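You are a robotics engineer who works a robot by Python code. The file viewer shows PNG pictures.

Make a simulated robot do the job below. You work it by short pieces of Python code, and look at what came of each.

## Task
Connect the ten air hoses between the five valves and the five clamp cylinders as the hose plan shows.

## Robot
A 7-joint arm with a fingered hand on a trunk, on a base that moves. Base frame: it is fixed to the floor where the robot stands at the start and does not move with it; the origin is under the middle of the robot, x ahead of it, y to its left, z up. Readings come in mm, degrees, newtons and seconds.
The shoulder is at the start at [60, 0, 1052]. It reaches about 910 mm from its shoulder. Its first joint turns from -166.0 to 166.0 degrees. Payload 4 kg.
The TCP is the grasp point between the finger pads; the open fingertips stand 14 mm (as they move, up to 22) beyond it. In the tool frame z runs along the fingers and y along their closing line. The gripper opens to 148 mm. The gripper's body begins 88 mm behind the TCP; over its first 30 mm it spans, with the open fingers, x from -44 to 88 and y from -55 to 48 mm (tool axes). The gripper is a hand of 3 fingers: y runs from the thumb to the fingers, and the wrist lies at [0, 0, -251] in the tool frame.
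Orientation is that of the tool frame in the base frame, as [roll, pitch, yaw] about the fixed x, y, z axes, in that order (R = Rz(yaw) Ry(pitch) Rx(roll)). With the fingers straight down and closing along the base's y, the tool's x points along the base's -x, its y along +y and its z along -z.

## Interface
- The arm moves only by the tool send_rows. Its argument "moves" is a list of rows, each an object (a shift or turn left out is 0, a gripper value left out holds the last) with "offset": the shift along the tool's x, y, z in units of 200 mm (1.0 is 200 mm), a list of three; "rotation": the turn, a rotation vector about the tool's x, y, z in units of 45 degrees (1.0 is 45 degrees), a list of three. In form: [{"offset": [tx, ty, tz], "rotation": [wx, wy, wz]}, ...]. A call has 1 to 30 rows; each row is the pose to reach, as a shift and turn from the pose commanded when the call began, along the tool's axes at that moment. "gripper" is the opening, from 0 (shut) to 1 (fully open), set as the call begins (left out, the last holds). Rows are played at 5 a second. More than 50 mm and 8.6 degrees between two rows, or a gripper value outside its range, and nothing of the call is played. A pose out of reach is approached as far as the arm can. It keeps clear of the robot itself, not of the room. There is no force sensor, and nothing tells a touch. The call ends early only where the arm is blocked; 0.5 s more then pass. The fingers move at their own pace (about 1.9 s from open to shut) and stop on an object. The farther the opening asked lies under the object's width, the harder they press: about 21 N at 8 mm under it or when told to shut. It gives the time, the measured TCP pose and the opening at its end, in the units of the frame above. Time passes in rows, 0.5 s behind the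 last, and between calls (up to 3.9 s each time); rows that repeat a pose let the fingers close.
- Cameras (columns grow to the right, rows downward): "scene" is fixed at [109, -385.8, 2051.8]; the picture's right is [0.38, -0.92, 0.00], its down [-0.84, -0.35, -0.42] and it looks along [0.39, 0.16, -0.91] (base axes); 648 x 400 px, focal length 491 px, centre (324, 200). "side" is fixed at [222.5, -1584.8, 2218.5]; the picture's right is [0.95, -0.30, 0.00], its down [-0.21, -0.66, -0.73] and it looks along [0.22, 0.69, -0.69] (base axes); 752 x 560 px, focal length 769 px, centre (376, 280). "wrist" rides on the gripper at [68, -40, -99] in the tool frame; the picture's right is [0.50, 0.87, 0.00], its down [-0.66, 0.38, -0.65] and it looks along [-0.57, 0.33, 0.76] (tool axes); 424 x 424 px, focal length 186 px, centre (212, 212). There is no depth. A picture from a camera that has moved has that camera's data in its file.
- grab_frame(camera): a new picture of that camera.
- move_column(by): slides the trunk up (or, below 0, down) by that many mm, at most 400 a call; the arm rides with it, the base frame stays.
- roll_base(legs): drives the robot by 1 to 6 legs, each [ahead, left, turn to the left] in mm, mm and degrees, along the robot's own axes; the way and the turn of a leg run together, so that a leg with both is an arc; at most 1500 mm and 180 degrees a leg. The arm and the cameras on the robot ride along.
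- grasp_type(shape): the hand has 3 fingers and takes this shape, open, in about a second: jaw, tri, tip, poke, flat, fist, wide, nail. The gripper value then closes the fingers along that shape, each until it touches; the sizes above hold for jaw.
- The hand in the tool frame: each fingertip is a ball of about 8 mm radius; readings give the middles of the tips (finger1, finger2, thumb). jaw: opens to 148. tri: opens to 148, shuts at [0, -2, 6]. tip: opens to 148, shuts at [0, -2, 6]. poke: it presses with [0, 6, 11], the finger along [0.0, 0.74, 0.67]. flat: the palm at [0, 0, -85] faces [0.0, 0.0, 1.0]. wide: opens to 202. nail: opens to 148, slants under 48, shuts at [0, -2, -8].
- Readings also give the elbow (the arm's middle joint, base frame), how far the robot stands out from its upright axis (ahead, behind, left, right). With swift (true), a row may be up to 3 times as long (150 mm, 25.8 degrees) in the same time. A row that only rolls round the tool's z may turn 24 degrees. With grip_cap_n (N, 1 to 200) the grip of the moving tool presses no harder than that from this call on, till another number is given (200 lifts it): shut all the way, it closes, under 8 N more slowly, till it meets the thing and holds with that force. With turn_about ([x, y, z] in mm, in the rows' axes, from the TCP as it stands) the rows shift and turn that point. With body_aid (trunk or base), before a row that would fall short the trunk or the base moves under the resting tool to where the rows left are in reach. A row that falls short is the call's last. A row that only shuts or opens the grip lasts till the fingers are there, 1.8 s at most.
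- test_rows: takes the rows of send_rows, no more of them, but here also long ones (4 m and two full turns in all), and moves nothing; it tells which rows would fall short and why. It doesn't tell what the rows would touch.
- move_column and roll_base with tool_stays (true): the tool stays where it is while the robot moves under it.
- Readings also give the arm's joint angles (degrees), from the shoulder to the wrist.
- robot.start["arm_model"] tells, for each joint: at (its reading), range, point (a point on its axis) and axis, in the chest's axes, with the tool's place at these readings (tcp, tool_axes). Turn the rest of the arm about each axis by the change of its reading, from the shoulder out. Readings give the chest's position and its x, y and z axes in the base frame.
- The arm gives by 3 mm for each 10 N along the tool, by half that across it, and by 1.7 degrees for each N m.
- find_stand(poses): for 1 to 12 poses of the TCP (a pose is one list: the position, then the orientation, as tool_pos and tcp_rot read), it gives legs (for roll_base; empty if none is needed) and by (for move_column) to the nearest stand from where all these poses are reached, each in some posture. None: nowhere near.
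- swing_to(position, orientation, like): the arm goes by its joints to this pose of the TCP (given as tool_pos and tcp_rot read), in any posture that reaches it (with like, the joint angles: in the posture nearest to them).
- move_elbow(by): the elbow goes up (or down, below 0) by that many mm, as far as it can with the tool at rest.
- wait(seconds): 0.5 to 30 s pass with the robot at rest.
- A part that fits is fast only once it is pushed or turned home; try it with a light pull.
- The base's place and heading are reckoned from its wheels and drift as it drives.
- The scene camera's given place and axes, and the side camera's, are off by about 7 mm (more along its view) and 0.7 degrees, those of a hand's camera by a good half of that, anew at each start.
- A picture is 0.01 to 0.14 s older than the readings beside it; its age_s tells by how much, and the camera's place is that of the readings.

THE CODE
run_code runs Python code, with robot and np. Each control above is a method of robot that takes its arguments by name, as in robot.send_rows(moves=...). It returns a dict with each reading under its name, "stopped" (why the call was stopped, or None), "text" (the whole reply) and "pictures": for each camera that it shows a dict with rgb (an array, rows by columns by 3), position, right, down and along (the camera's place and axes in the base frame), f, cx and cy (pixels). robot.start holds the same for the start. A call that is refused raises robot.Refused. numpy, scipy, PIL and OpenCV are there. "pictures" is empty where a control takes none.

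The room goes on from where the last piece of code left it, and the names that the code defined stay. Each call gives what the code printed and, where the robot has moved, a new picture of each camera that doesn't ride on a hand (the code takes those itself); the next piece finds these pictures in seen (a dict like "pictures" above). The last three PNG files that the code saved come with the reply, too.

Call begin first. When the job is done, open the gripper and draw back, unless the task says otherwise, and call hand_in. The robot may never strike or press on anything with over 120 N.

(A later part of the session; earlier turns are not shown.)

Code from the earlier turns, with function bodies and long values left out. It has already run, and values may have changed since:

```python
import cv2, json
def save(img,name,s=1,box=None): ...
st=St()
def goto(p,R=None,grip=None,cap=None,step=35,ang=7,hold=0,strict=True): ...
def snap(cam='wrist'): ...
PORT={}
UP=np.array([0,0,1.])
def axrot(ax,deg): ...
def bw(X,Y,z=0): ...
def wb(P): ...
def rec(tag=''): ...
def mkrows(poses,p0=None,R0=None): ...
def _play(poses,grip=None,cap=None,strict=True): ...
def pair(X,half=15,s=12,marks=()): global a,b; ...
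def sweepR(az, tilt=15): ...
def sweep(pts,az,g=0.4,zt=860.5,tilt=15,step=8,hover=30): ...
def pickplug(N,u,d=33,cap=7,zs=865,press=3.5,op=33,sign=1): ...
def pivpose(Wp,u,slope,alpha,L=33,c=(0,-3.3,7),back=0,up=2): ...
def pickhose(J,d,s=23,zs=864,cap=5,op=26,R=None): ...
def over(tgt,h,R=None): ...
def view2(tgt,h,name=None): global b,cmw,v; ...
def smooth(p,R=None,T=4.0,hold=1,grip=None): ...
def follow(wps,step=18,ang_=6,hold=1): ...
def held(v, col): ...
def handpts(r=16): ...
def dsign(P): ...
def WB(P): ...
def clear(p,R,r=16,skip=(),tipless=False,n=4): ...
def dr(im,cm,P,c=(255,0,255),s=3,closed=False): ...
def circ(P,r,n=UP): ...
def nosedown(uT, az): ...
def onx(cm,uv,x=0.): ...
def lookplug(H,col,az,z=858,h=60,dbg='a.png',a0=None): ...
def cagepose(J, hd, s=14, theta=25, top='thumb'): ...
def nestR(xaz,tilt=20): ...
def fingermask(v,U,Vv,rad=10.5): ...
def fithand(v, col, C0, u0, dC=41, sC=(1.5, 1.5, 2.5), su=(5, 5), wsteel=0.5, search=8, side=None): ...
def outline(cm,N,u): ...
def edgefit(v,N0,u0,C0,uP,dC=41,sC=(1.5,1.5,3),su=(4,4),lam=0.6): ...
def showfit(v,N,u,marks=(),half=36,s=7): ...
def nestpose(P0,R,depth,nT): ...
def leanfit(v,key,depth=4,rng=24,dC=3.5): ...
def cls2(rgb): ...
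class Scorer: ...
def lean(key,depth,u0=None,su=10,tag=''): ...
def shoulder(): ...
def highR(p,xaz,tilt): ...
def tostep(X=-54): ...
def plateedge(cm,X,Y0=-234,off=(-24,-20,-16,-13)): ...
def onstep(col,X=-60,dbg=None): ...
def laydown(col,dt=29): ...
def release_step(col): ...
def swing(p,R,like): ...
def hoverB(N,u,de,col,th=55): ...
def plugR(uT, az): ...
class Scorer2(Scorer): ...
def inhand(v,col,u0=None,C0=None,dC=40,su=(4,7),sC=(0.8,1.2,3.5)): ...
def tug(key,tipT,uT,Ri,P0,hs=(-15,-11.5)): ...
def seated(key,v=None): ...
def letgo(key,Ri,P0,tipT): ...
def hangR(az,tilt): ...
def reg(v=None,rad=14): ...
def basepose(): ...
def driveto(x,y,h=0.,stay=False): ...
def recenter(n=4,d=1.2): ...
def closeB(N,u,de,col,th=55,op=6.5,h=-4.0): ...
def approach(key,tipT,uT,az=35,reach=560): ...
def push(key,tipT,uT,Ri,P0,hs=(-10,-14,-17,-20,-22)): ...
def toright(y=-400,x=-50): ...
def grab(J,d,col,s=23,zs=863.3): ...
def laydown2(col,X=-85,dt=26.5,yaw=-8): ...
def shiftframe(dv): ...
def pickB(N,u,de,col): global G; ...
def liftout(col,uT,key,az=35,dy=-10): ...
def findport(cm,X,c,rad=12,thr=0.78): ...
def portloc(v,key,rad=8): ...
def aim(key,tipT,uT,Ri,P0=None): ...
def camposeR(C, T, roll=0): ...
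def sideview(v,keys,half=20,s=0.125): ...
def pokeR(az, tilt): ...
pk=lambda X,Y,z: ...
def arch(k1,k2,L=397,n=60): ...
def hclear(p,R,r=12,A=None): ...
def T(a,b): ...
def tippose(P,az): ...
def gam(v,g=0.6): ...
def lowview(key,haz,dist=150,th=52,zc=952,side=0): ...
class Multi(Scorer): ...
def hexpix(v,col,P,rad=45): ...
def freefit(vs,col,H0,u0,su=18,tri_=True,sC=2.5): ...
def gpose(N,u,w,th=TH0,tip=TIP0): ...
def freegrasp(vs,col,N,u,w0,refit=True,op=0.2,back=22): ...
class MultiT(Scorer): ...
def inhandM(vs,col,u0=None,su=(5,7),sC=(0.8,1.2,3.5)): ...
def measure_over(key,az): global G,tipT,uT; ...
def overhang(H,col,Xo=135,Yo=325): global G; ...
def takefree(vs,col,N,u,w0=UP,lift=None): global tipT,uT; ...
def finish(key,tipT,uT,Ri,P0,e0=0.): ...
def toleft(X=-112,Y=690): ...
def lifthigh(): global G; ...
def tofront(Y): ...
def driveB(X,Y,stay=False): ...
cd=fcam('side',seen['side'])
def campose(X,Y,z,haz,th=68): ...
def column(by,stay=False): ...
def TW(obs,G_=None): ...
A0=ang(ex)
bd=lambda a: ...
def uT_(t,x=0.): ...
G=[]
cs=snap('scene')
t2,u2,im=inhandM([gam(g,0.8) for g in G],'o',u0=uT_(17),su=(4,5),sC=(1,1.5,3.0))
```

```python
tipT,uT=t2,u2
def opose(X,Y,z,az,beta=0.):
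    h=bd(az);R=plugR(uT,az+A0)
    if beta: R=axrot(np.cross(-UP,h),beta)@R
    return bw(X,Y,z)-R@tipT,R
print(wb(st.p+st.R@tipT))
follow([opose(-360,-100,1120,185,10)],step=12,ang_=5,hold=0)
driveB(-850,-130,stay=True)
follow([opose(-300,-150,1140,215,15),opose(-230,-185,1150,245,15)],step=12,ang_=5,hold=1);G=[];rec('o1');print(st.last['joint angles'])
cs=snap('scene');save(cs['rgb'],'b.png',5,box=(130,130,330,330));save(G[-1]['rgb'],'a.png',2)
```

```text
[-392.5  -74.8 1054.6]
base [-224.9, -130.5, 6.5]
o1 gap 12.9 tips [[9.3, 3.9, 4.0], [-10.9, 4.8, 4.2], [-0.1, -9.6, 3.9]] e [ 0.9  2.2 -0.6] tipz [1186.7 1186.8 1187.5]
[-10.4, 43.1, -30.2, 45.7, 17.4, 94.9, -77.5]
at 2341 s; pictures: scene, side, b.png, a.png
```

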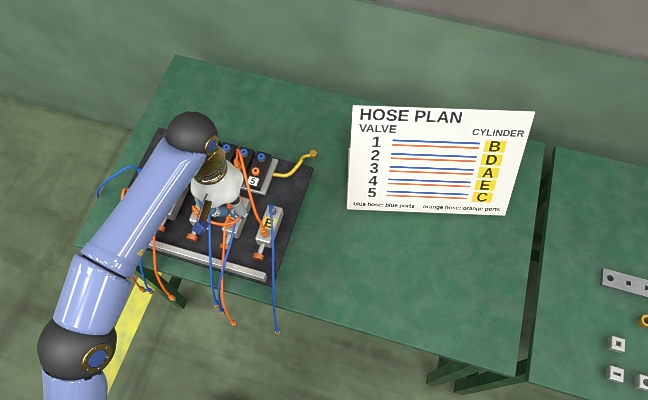

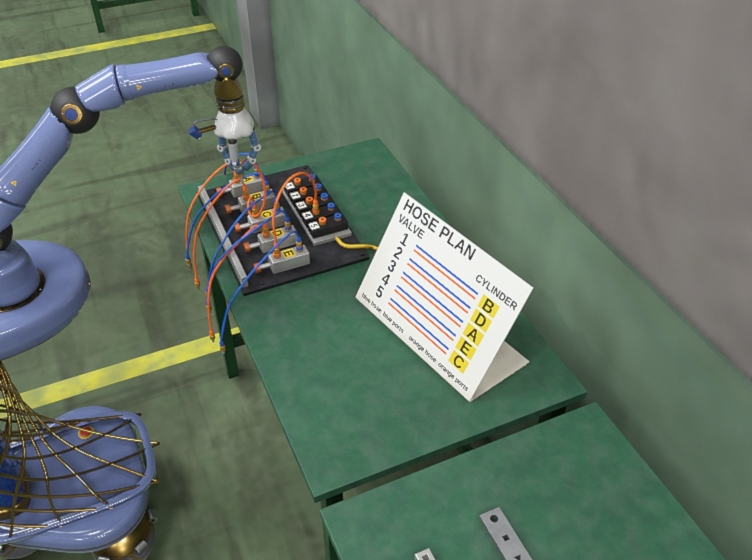

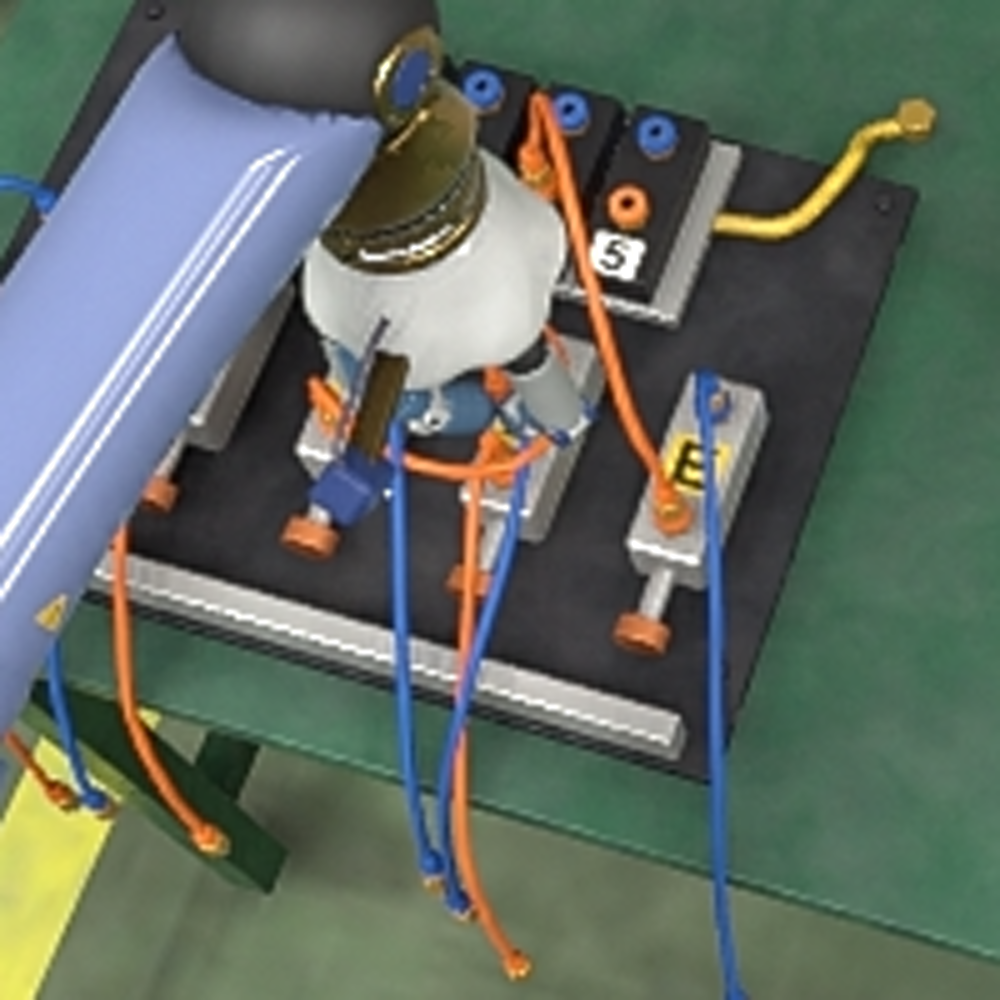

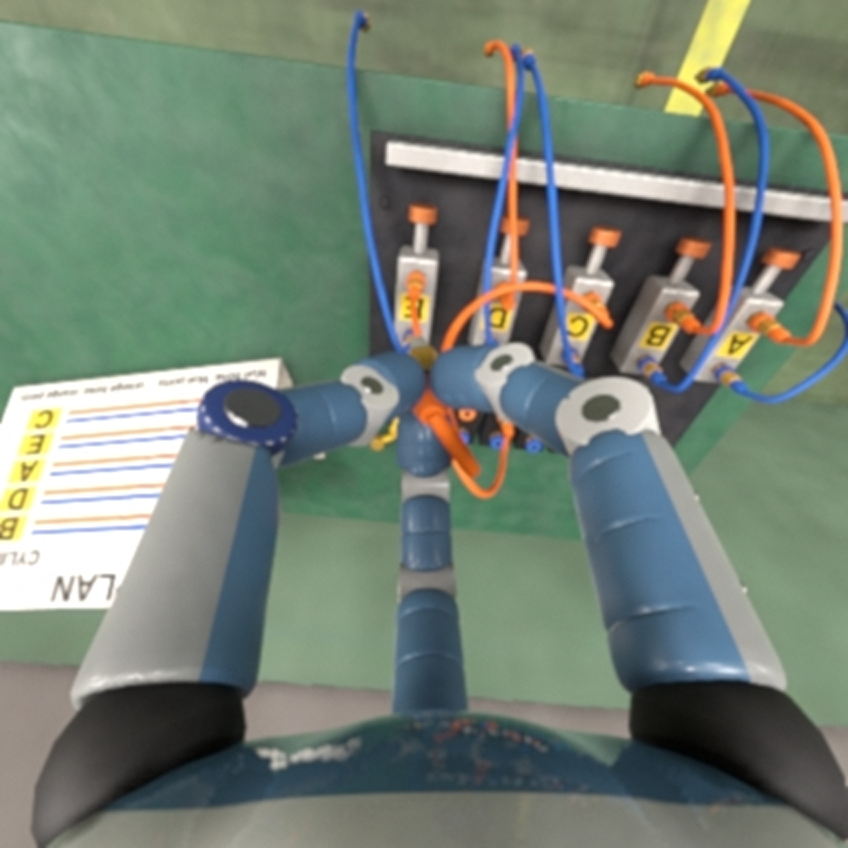

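```python
driveB(-660,-160,stay=True)
follow([opose(-150,-165,1170,265,12),opose(-70,-145,1165,280,8),opose(0,-120,1130,288,0)],step=12,ang_=5,hold=1);G=[];rec('o2');print(st.last['joint angles'])
cd=snap('side');save(cd['rgb'],'b.png',5,box=(190,110,390,310));save(G[-1]['rgb'],'a.png',2)
```

```text
base [-44.9, -131.6, 6.4]
NOT MOVED: would fall short: row 21, 22, 23 (row 21: the arm is stretched; short by 7.0 mm and 1.0 degrees; no clear posture reaches the last pose from here; it does with the base 100.0 mm ahead and 0.0 to the left; it does with the tool turned by [28.0, -9.0, -4.0] degrees about the base axes; with body_aid the robot looks for a place from which the rows are in reach)
Traceback (most recent call last):
  File "code263", line 2, in <module>
    follow([opose(-150,-165,1170,265,12),opose(-70,-145,1165,280,8),opose(0,-120,1130,288,0)],step=12,ang_=5,hold=1);G=[];rec('o2');print(st.last['joint angles'])
    ~~~~~~^^^^^^^^^^^^^^^^^^^^^^^^^^^^^^^^^^^^^^^^^^^^^^^^^^^^^^^^^^^^^^^^^^^^^^^^^^^^^^^^^^^^^^^^^^^^^^^^^^^^^^^^^^
  File "code71", line 5, in follow
    return play(ps+ps[-1:]*hold)
  File "code34", line 8, in play
    print('NOT MOVED:',t.split('\n')[0]);raise Short()
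                                         ^^^^^^^^^^^^^
Short
at 2346 s; pictures: scene, side
```

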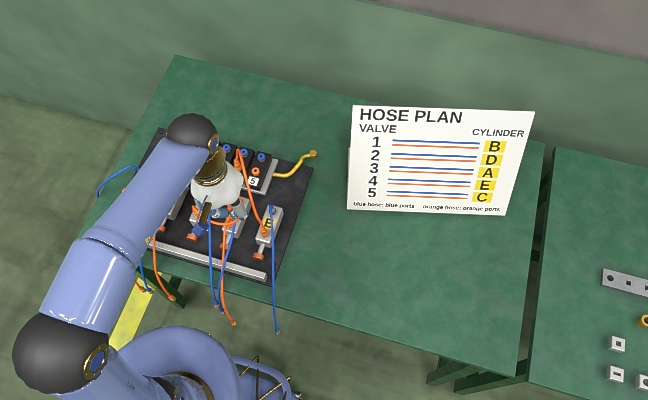

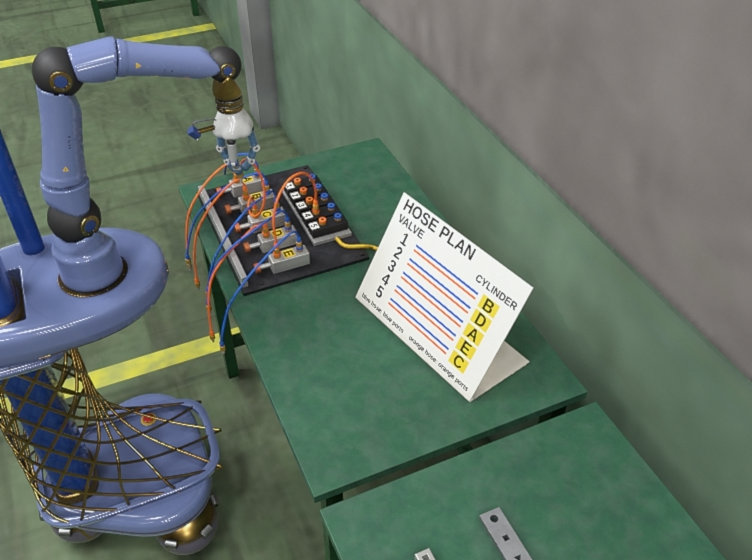

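```python
driveB(-598,-160,stay=True)
follow([opose(-150,-165,1170,265,12),opose(-70,-145,1165,280,8),opose(0,-120,1125,288,0)],step=12,ang_=5,hold=1);G=[];rec('o2');print(st.last['joint angles'])
cd=snap('side');save(cd['rgb'],'b.png',5,box=(170,110,390,330));save(G[-1]['rgb'],'a.png',2)
```

```text
base [22.3, -125.9, 6.5]
o2 gap 12.8 tips [[9.9, 4.9, 4.3], [-10.9, 4.8, 4.2], [-0.1, -9.6, 3.9]] e [ 0.9  1.4 -0.3] tipz [1164.  1164.4 1161.4]
[-13.5, 38.4, -25.3, 58.0, 26.8, 91.5, -117.4]
at 2353 s; pictures: scene, side, b.png, a.png
```

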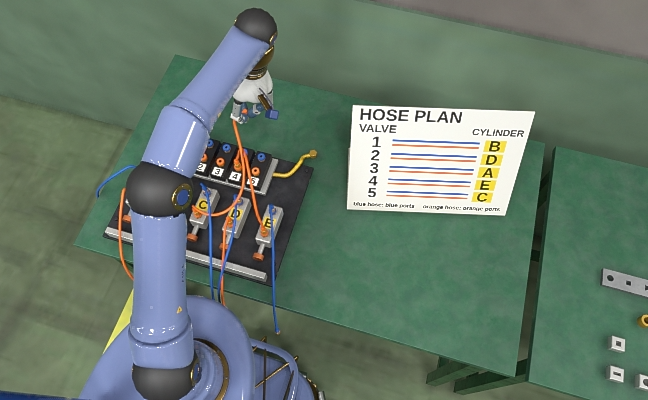

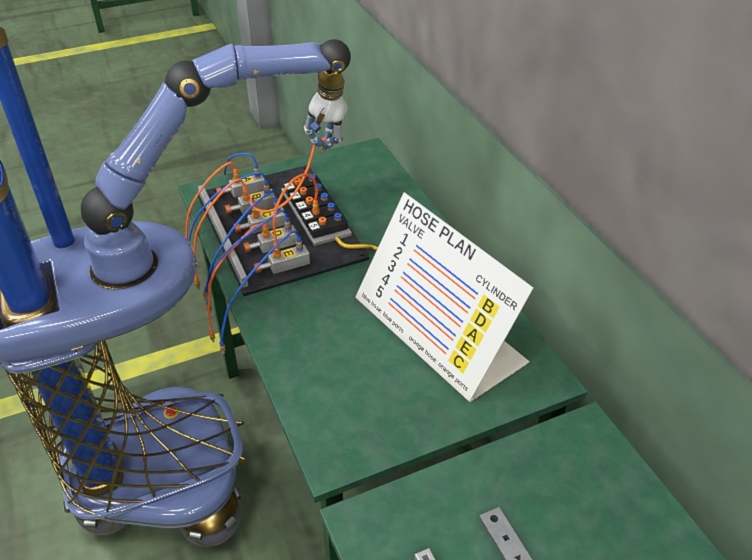

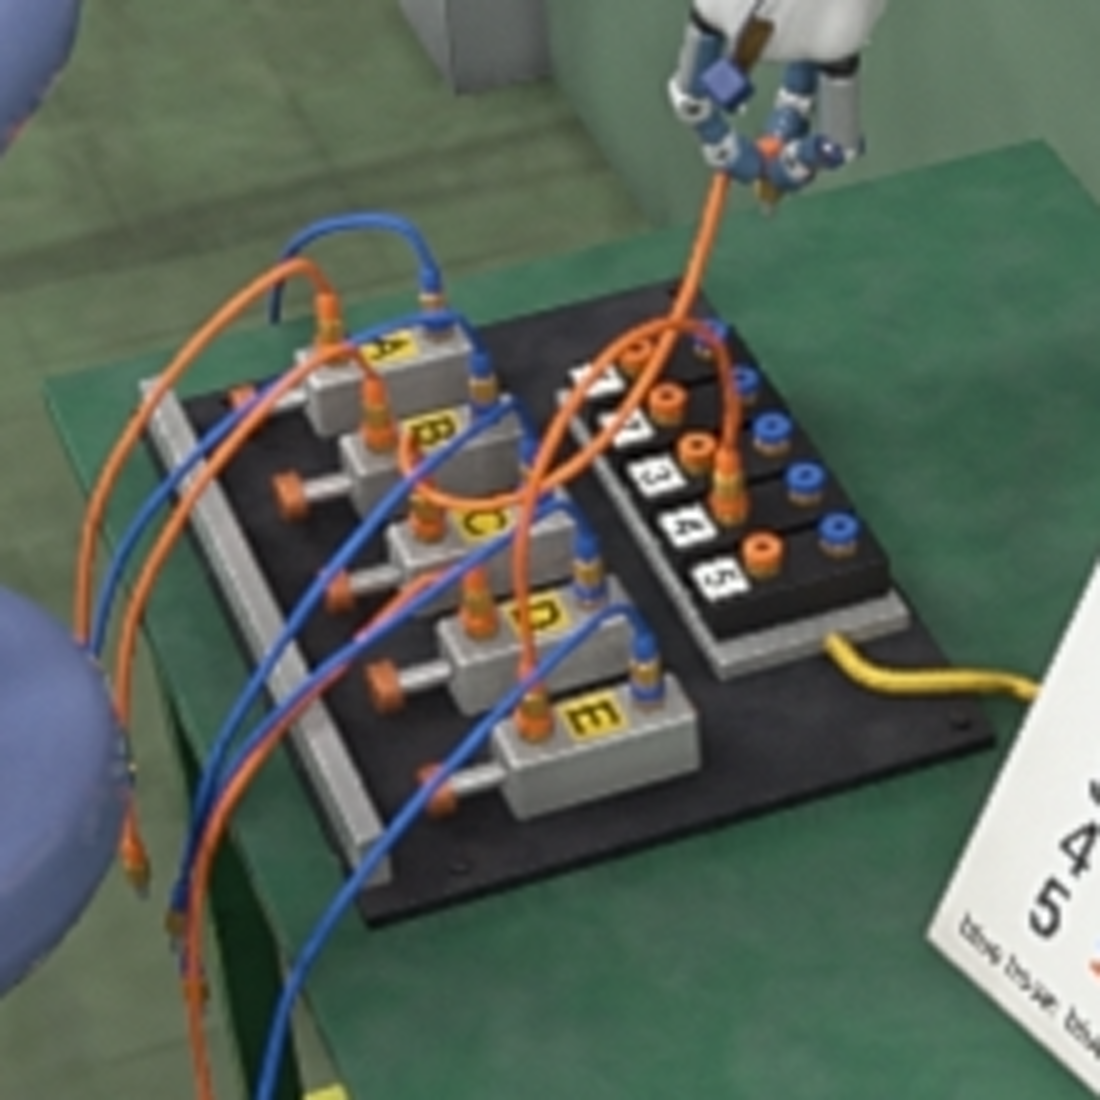

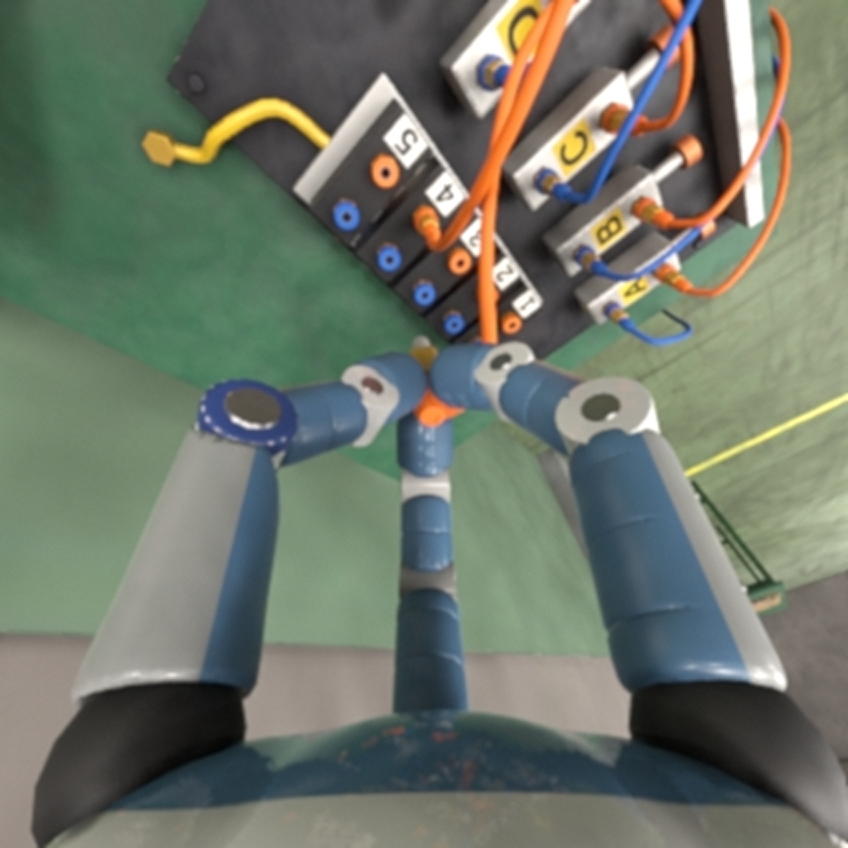

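```python
recenter();reg(rad=22)
key='5o';G=[]
for z in(1060,990):
    goto(*opose(5,-112,z,292),step=8,hold=2);rec(str(z))
cd=snap('side');save(cd['rgb'],'b.png',5,box=(170,110,390,330));save(np.hstack([g['rgb'] for g in G]),'a.png',1.6)
```

```text
recenter [0.4 0.4 0.5] [0.03, -0.06, -0.36]
reg n 6 [10.3 15.2 -0.3] [-0.02, -0.07, 1.0] T -0.91 [-17.8  30.2   0. ]
1060 gap 12.8 tips [[9.9, 4.9, 4.3], [-10.9, 4.8, 4.2], [0.3, -8.5, 4.5]] e [ 0.4  0.5 -1.2] tipz [1098.2 1098.5 1095.1]
990 gap 12.2 tips [[9.9, 4.9, 4.3], [-10.9, 4.8, 4.2], [0.3, -8.5, 4.5]] e [ 1.   0.8 -0.1] tipz [1029.3 1029.6 1026.2]
at 2360 s; pictures: scene, side, b.png, a.png
```

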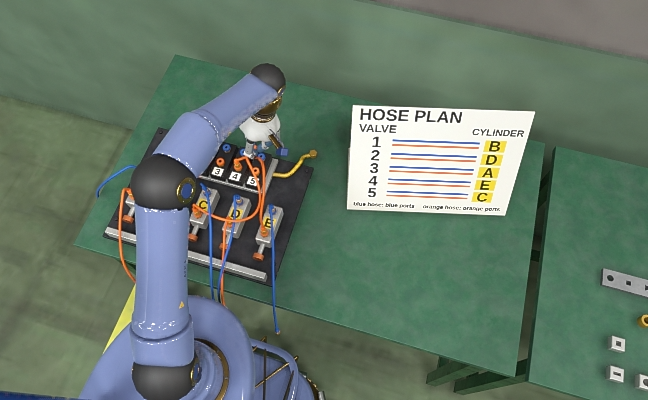

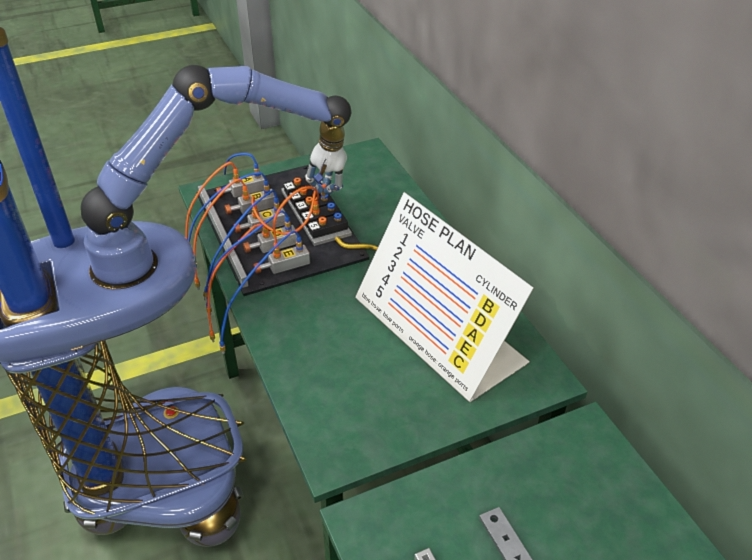

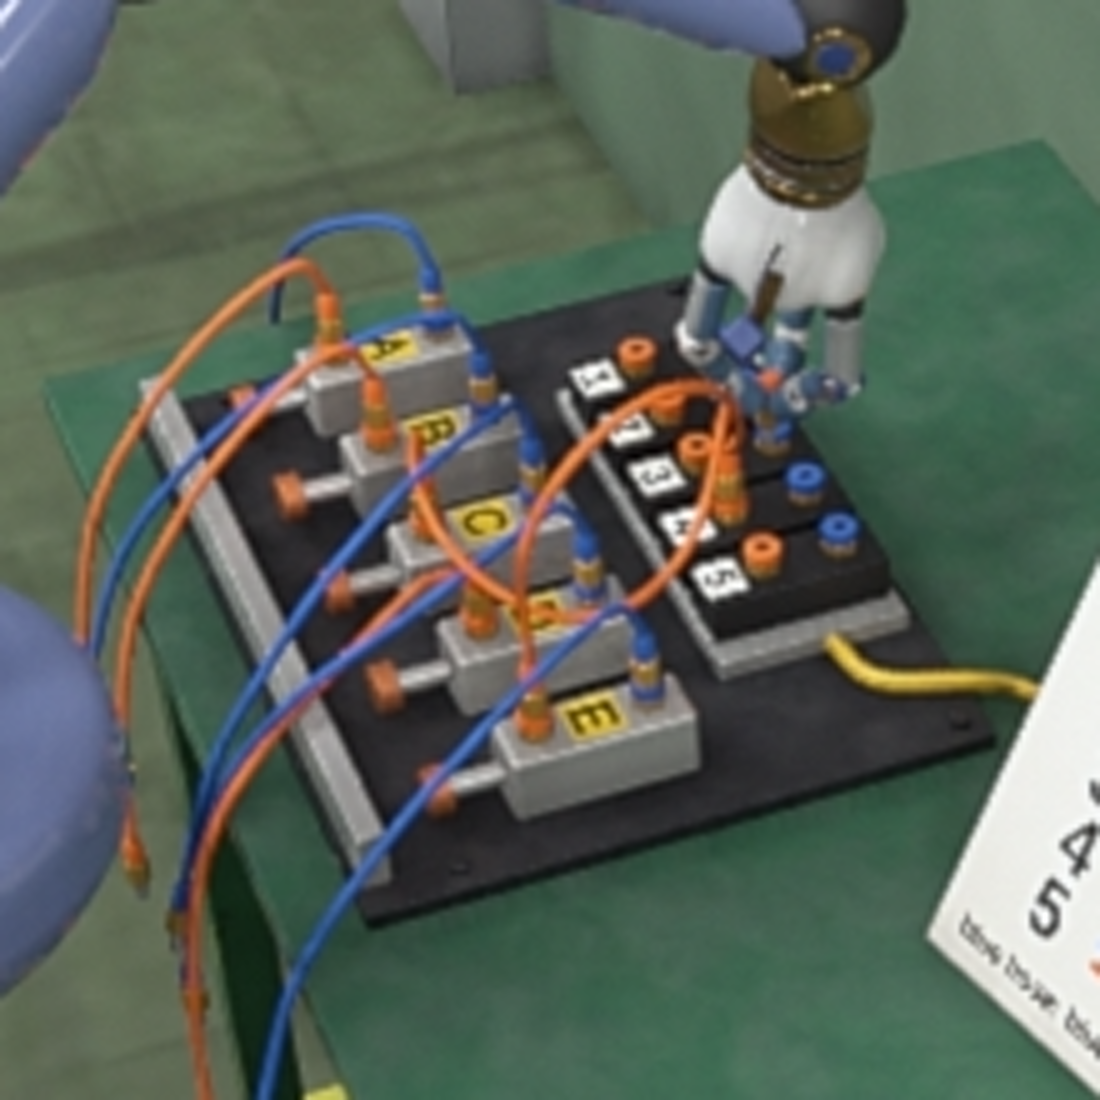

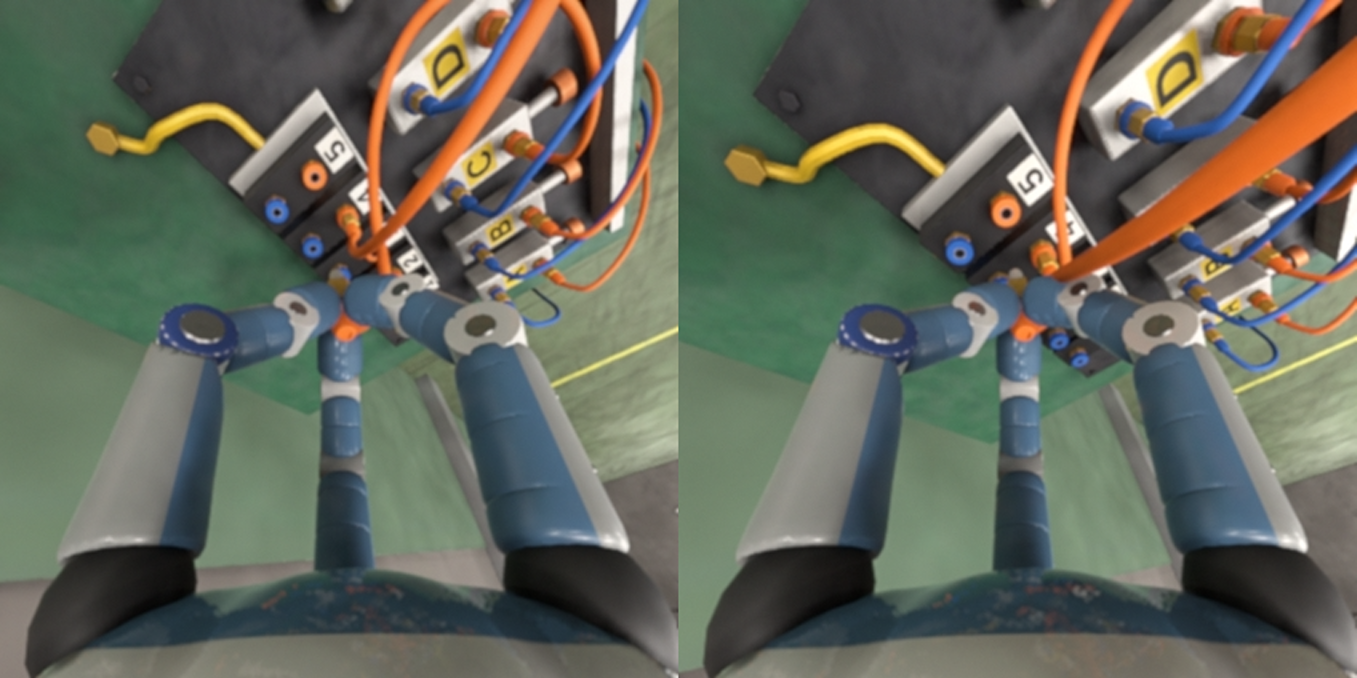

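```python
G=[]
follow([opose(5,-112,1100,295,5),opose(25,-120,1175,305,22)],step=8,ang_=4,hold=2);rec('hi');print(st.last['joint angles'])
cd=snap('side');save(cd['rgb'],'b.png',5,box=(170,90,390,310))
cs=snap('scene');save(cs['rgb'],'c.png',5,box=(150,90,330,290));save(G[-1]['rgb'],'a.png',1.6)
```

```text
hi gap 10.4 tips [[9.7, 3.4, 4.9], [-11.8, 4.5, 5.2], [0.3, -8.5, 4.5]] e [ 1.2  0.3 -0.5] tipz [1209.2 1209.  1211.6]
[-24.8, 32.2, -27.6, 59.8, 7.1, 85.2, -125.0]
at 2366 s; pictures: scene, side, b.png, c.png, a.png
```

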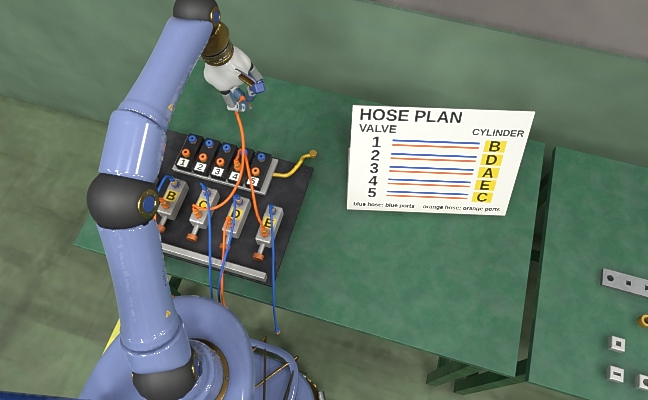

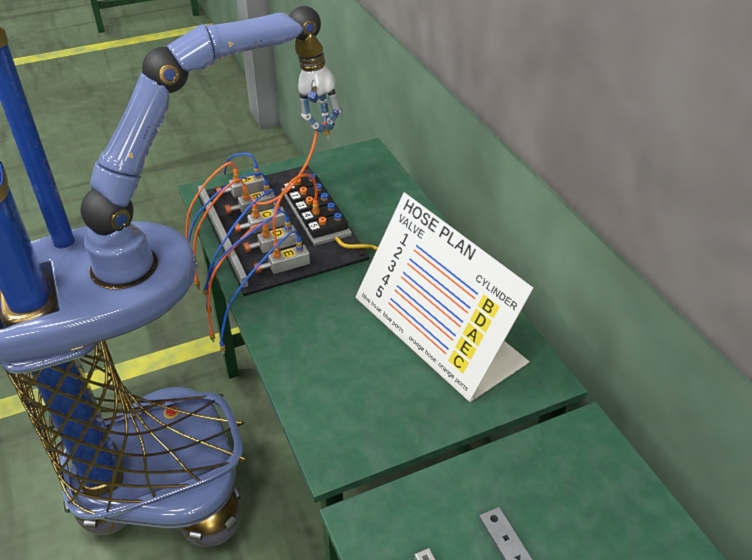

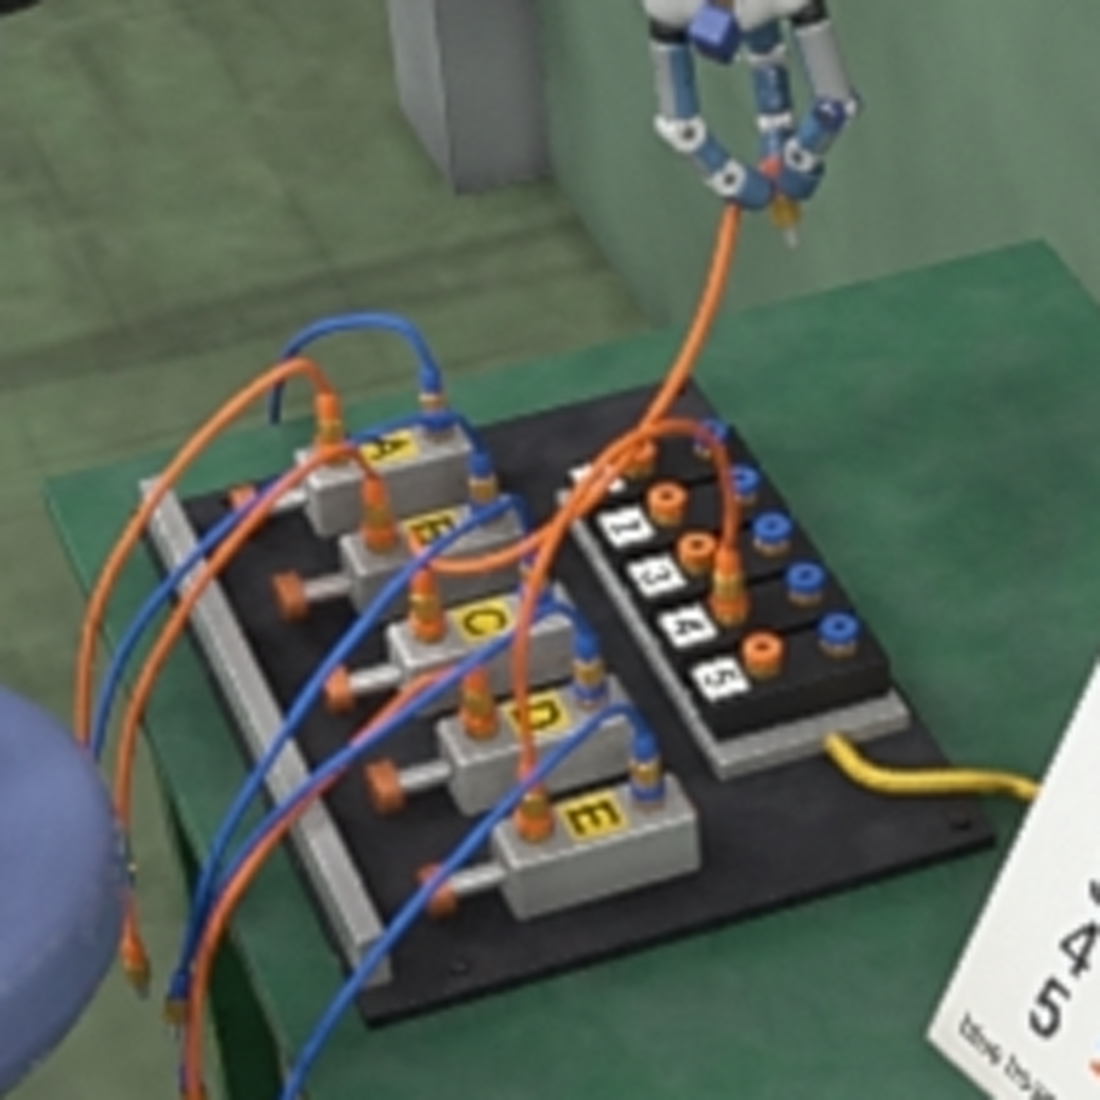

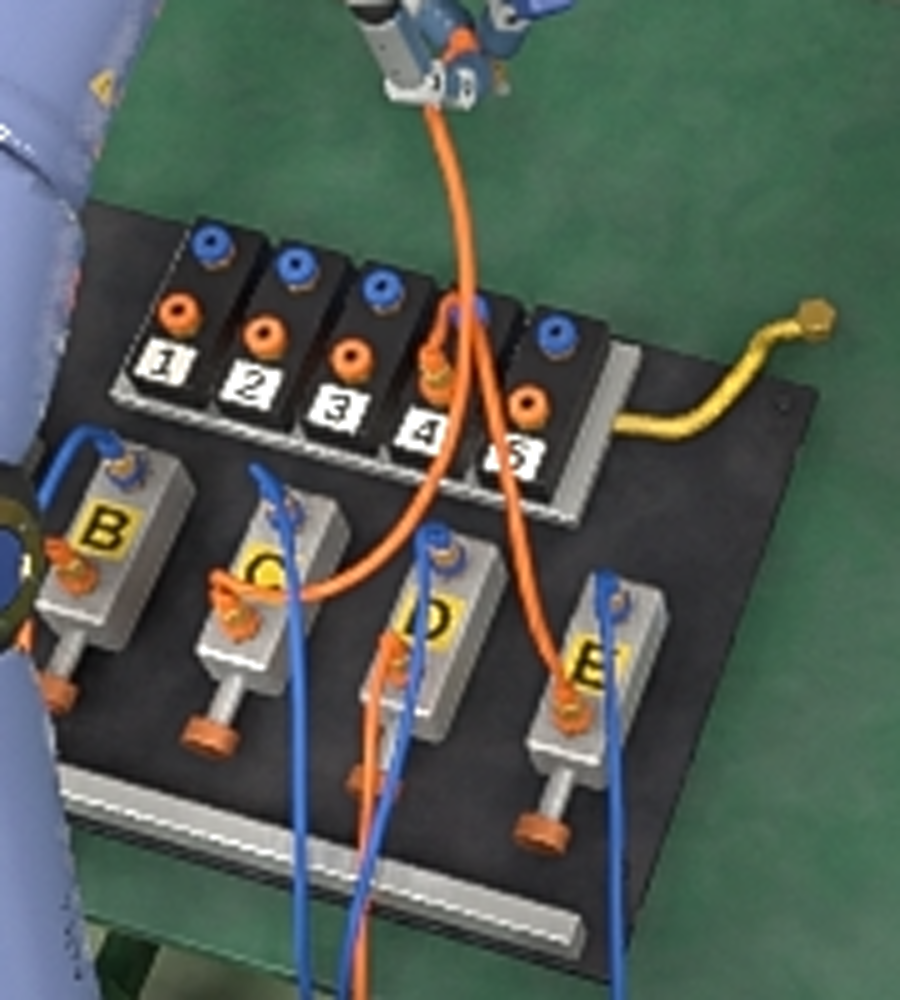

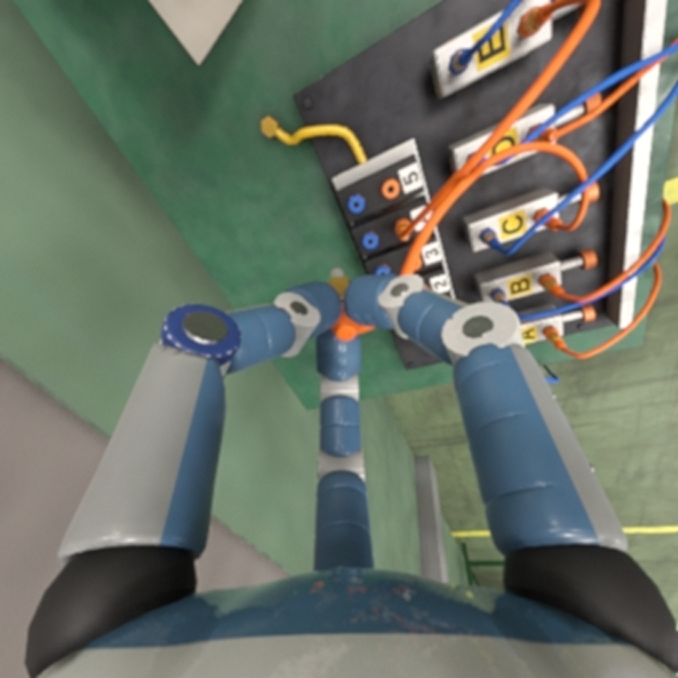

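```python
G=[]
follow([opose(-10,-185,1130,305,15),opose(-10,-185,1050,310,5)],step=8,ang_=4,hold=1);rec('a')
follow([opose(0,-150,985,315,0)],step=8,ang_=4,hold=2);rec('b');print(st.last['joint angles'])
cd=snap('side');save(cd['rgb'],'b.png',5,box=(190,130,390,310))
save(np.hstack([g['rgb'] for g in G]),'a.png',1.6)
```

```text
a gap 10.3 tips [[9.7, 3.4, 4.9], [-11.8, 4.5, 5.2], [0.3, -8.5, 4.5]] e [-0.8  0.4 -0.2] tipz [1087.9 1087.9 1086.8]
b gap 10.3 tips [[9.7, 3.4, 4.9], [-11.8, 4.5, 5.2], [0.3, -8.5, 4.5]] e [ 0.4  1.8 -0.9] tipz [1022.5 1022.7 1020.5]
[-8.6, 44.4, -19.5, 71.6, 22.1, 76.6, -150.2]
at 2373 s; pictures: scene, side, b.png, a.png
```

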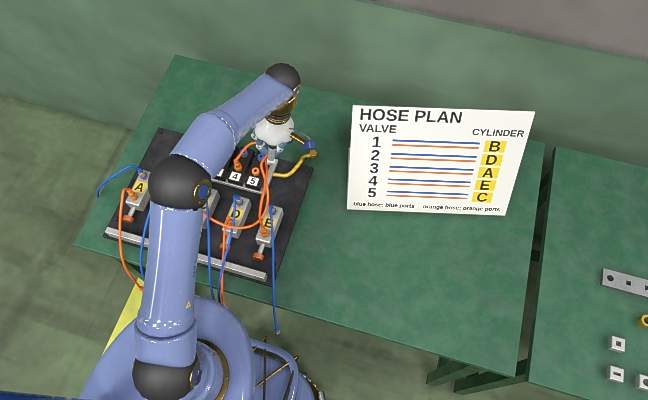

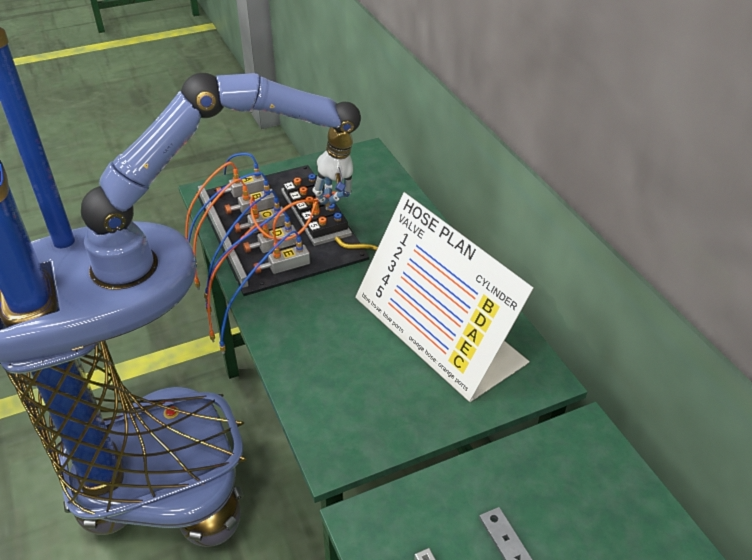

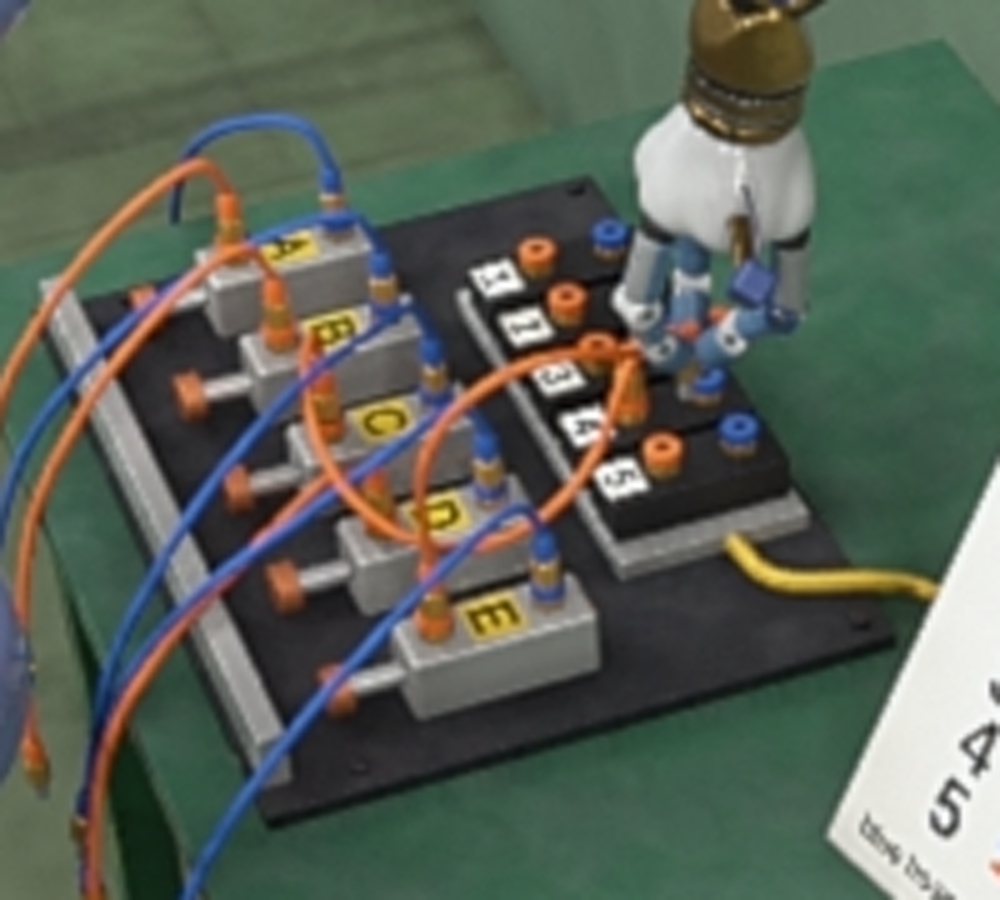

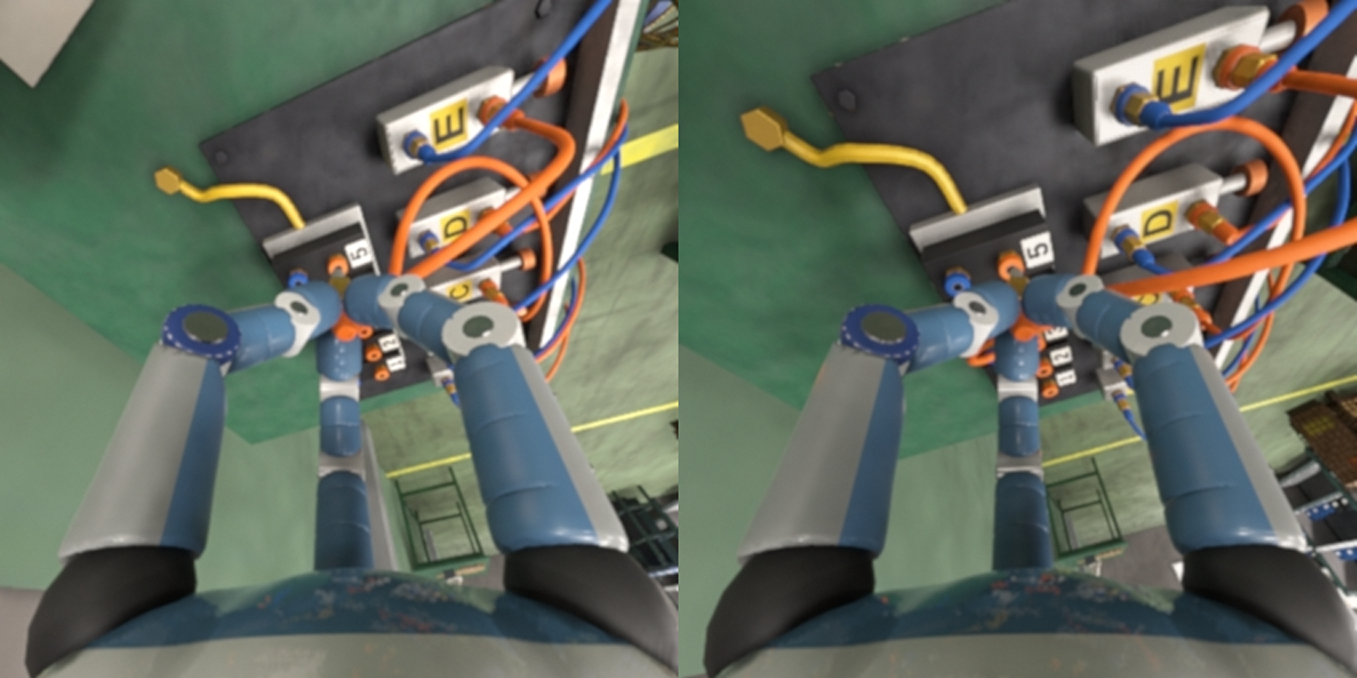

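```python
az=300+A0;G=[]
follow([opose(0,-115,975,305,0),opose(0,-100,950,300,0)],step=5,ang_=4,hold=2);rec('b')
t2,u2,im=measure_over(key,az);save(im,'a.png')
save(G[-1]['rgb'],'b.png',2);print(portloc(G[-1],key,rad=14),PORT[key])
cd=snap('side');save(cd['rgb'],'c.png',5,box=(190,130,390,310))
```

```text
b gap 10.3 tips [[8.9, 4.3, 5.2], [-11.8, 4.5, 5.2], [0.3, -8.5, 4.5]] e [ 0.9  0.  -0.5] tipz [987.9 988.1 985.9]
mean err [ 0.   0.4 -0.3]
inhand tip [ 0.9 -3.4 43.8] u [0.06, -0.13, 0.99] x [0.1 0.6 3.1 2.8 4.8] score 70
(array([581.5,  24.2, 916.6]), 3) [581.4  23.9 916.2]
at 2380 s; pictures: scene, side, a.png, b.png, c.png
```

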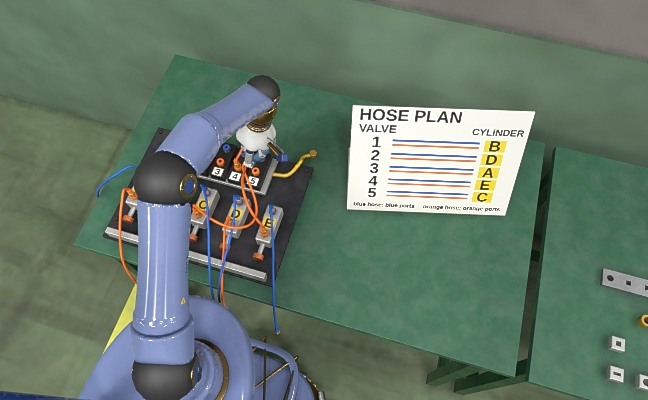

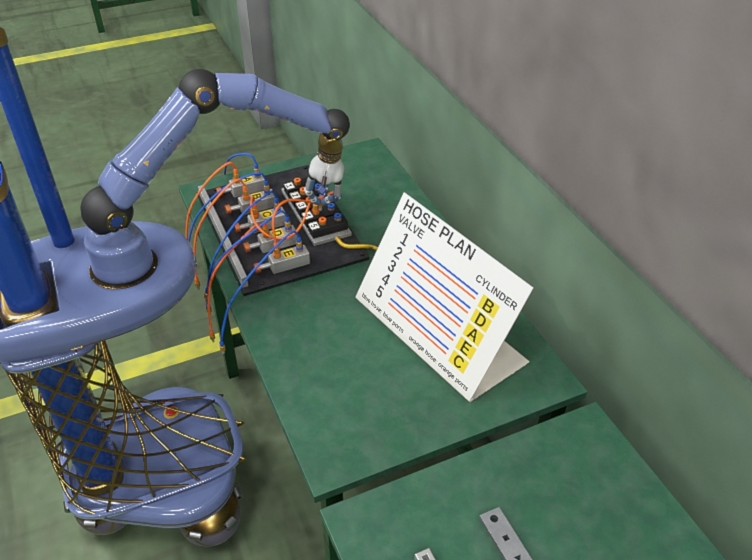

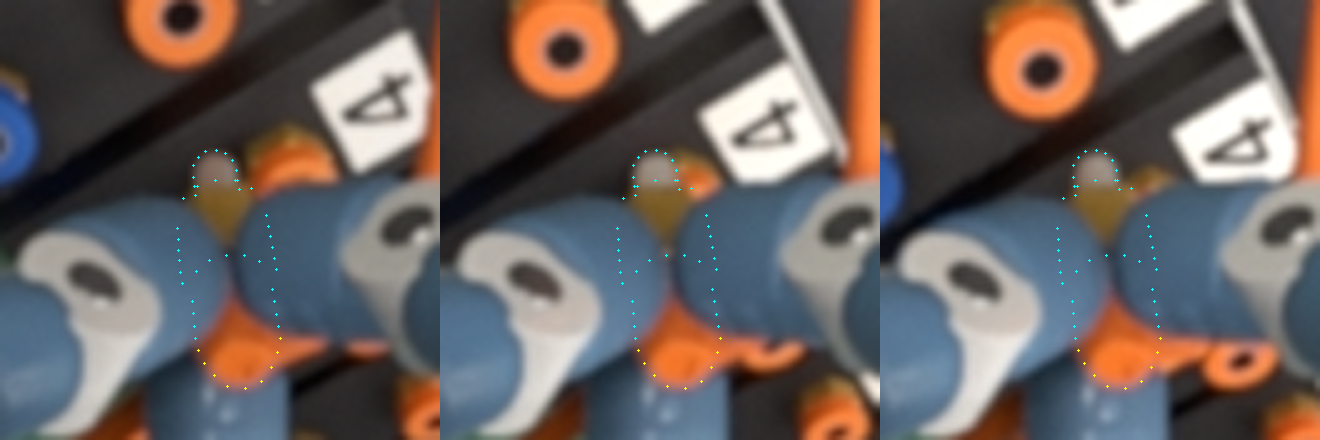

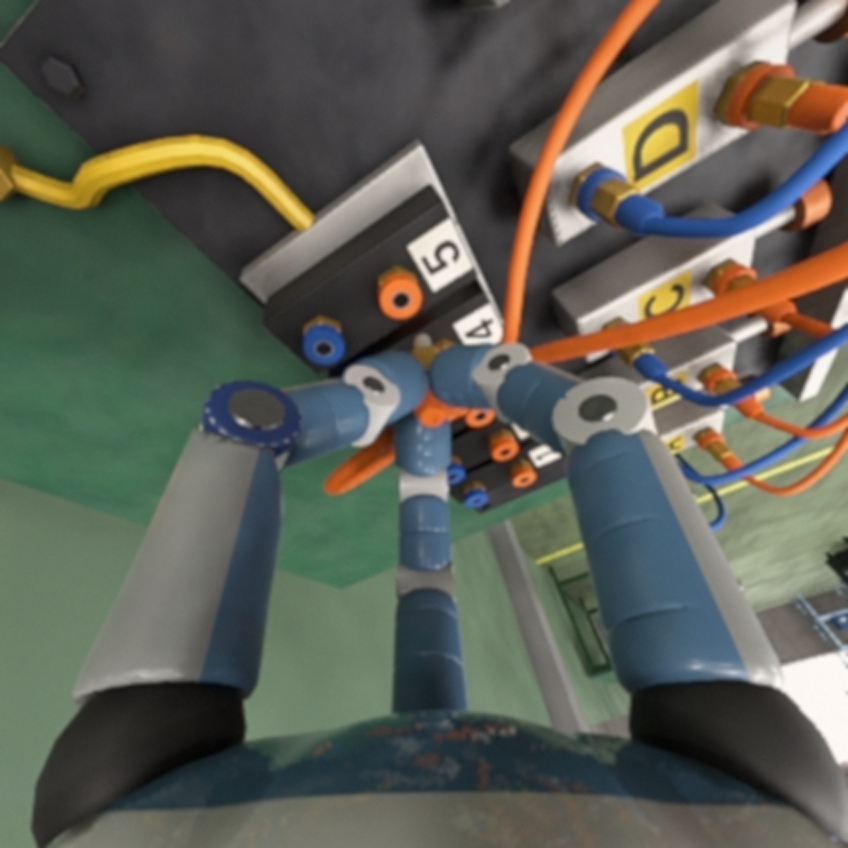

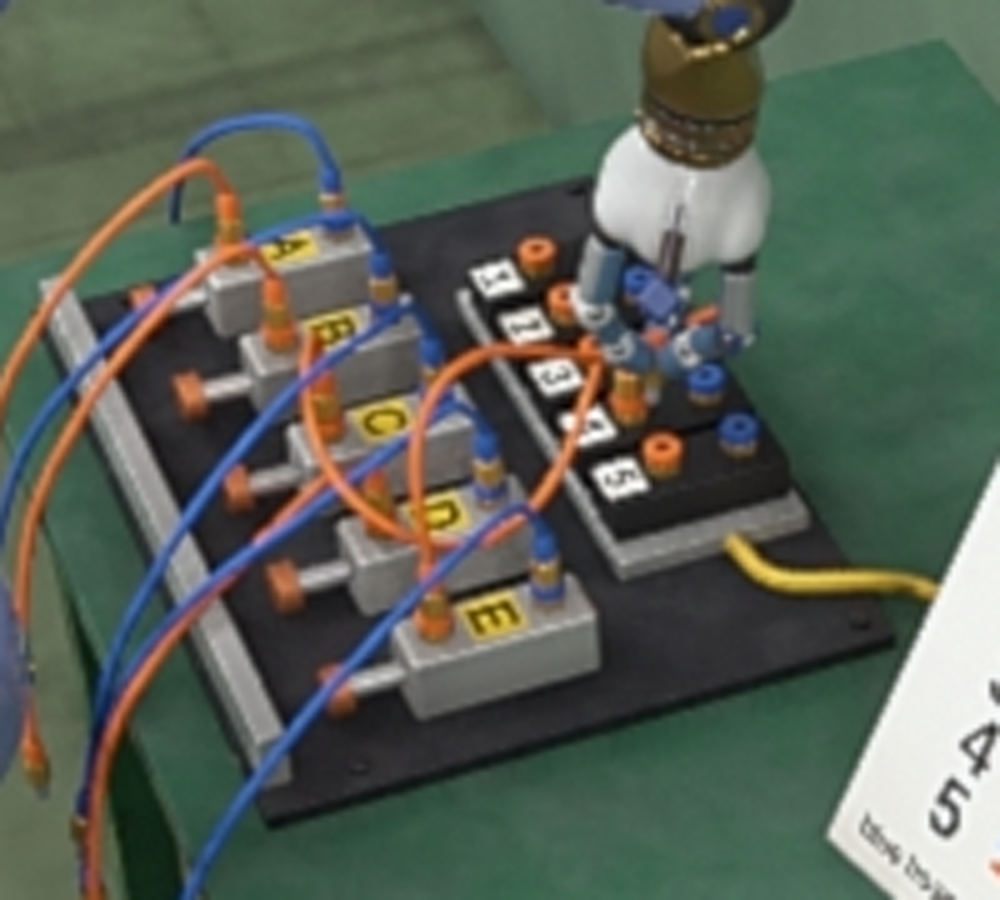

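```python
tipT,uT=t2,u2;Ri=plugR(uT,az)
P0,ims=aim(key,tipT,uT,Ri);save(np.hstack([cv2.resize(i,(400,400)) for i in ims]),'b.png');save(G[-1]['rgb'],'a.png',2)
```

```text
+3 gap 10.3 tips [[9.5, 2.6, 5.1], [-11.8, 4.5, 5.2], [0.3, -8.5, 4.5]] e [-0.8 -0.6 -0.4] tipz [957.4 958.9 957.1]
port [0.2 0.6 0. ] [0.4 0.2 0. ] 1
-2 gap 10.3 tips [[9.5, 2.6, 5.1], [-11.8, 4.5, 5.2], [0.3, -8.5, 4.5]] e [-0.3 -0.3 -0.3] tipz [952.5 954.  952.2]
-6 gap 10.3 tips [[10.3, 1.8, 3.9], [-11.8, 4.5, 5.2], [0.3, -8.5, 4.5]] e [ 0.1 -1.3  0.7] tipz [950.6 951.  949.2]
at 2387 s; pictures: scene, side, b.png, a.png
```

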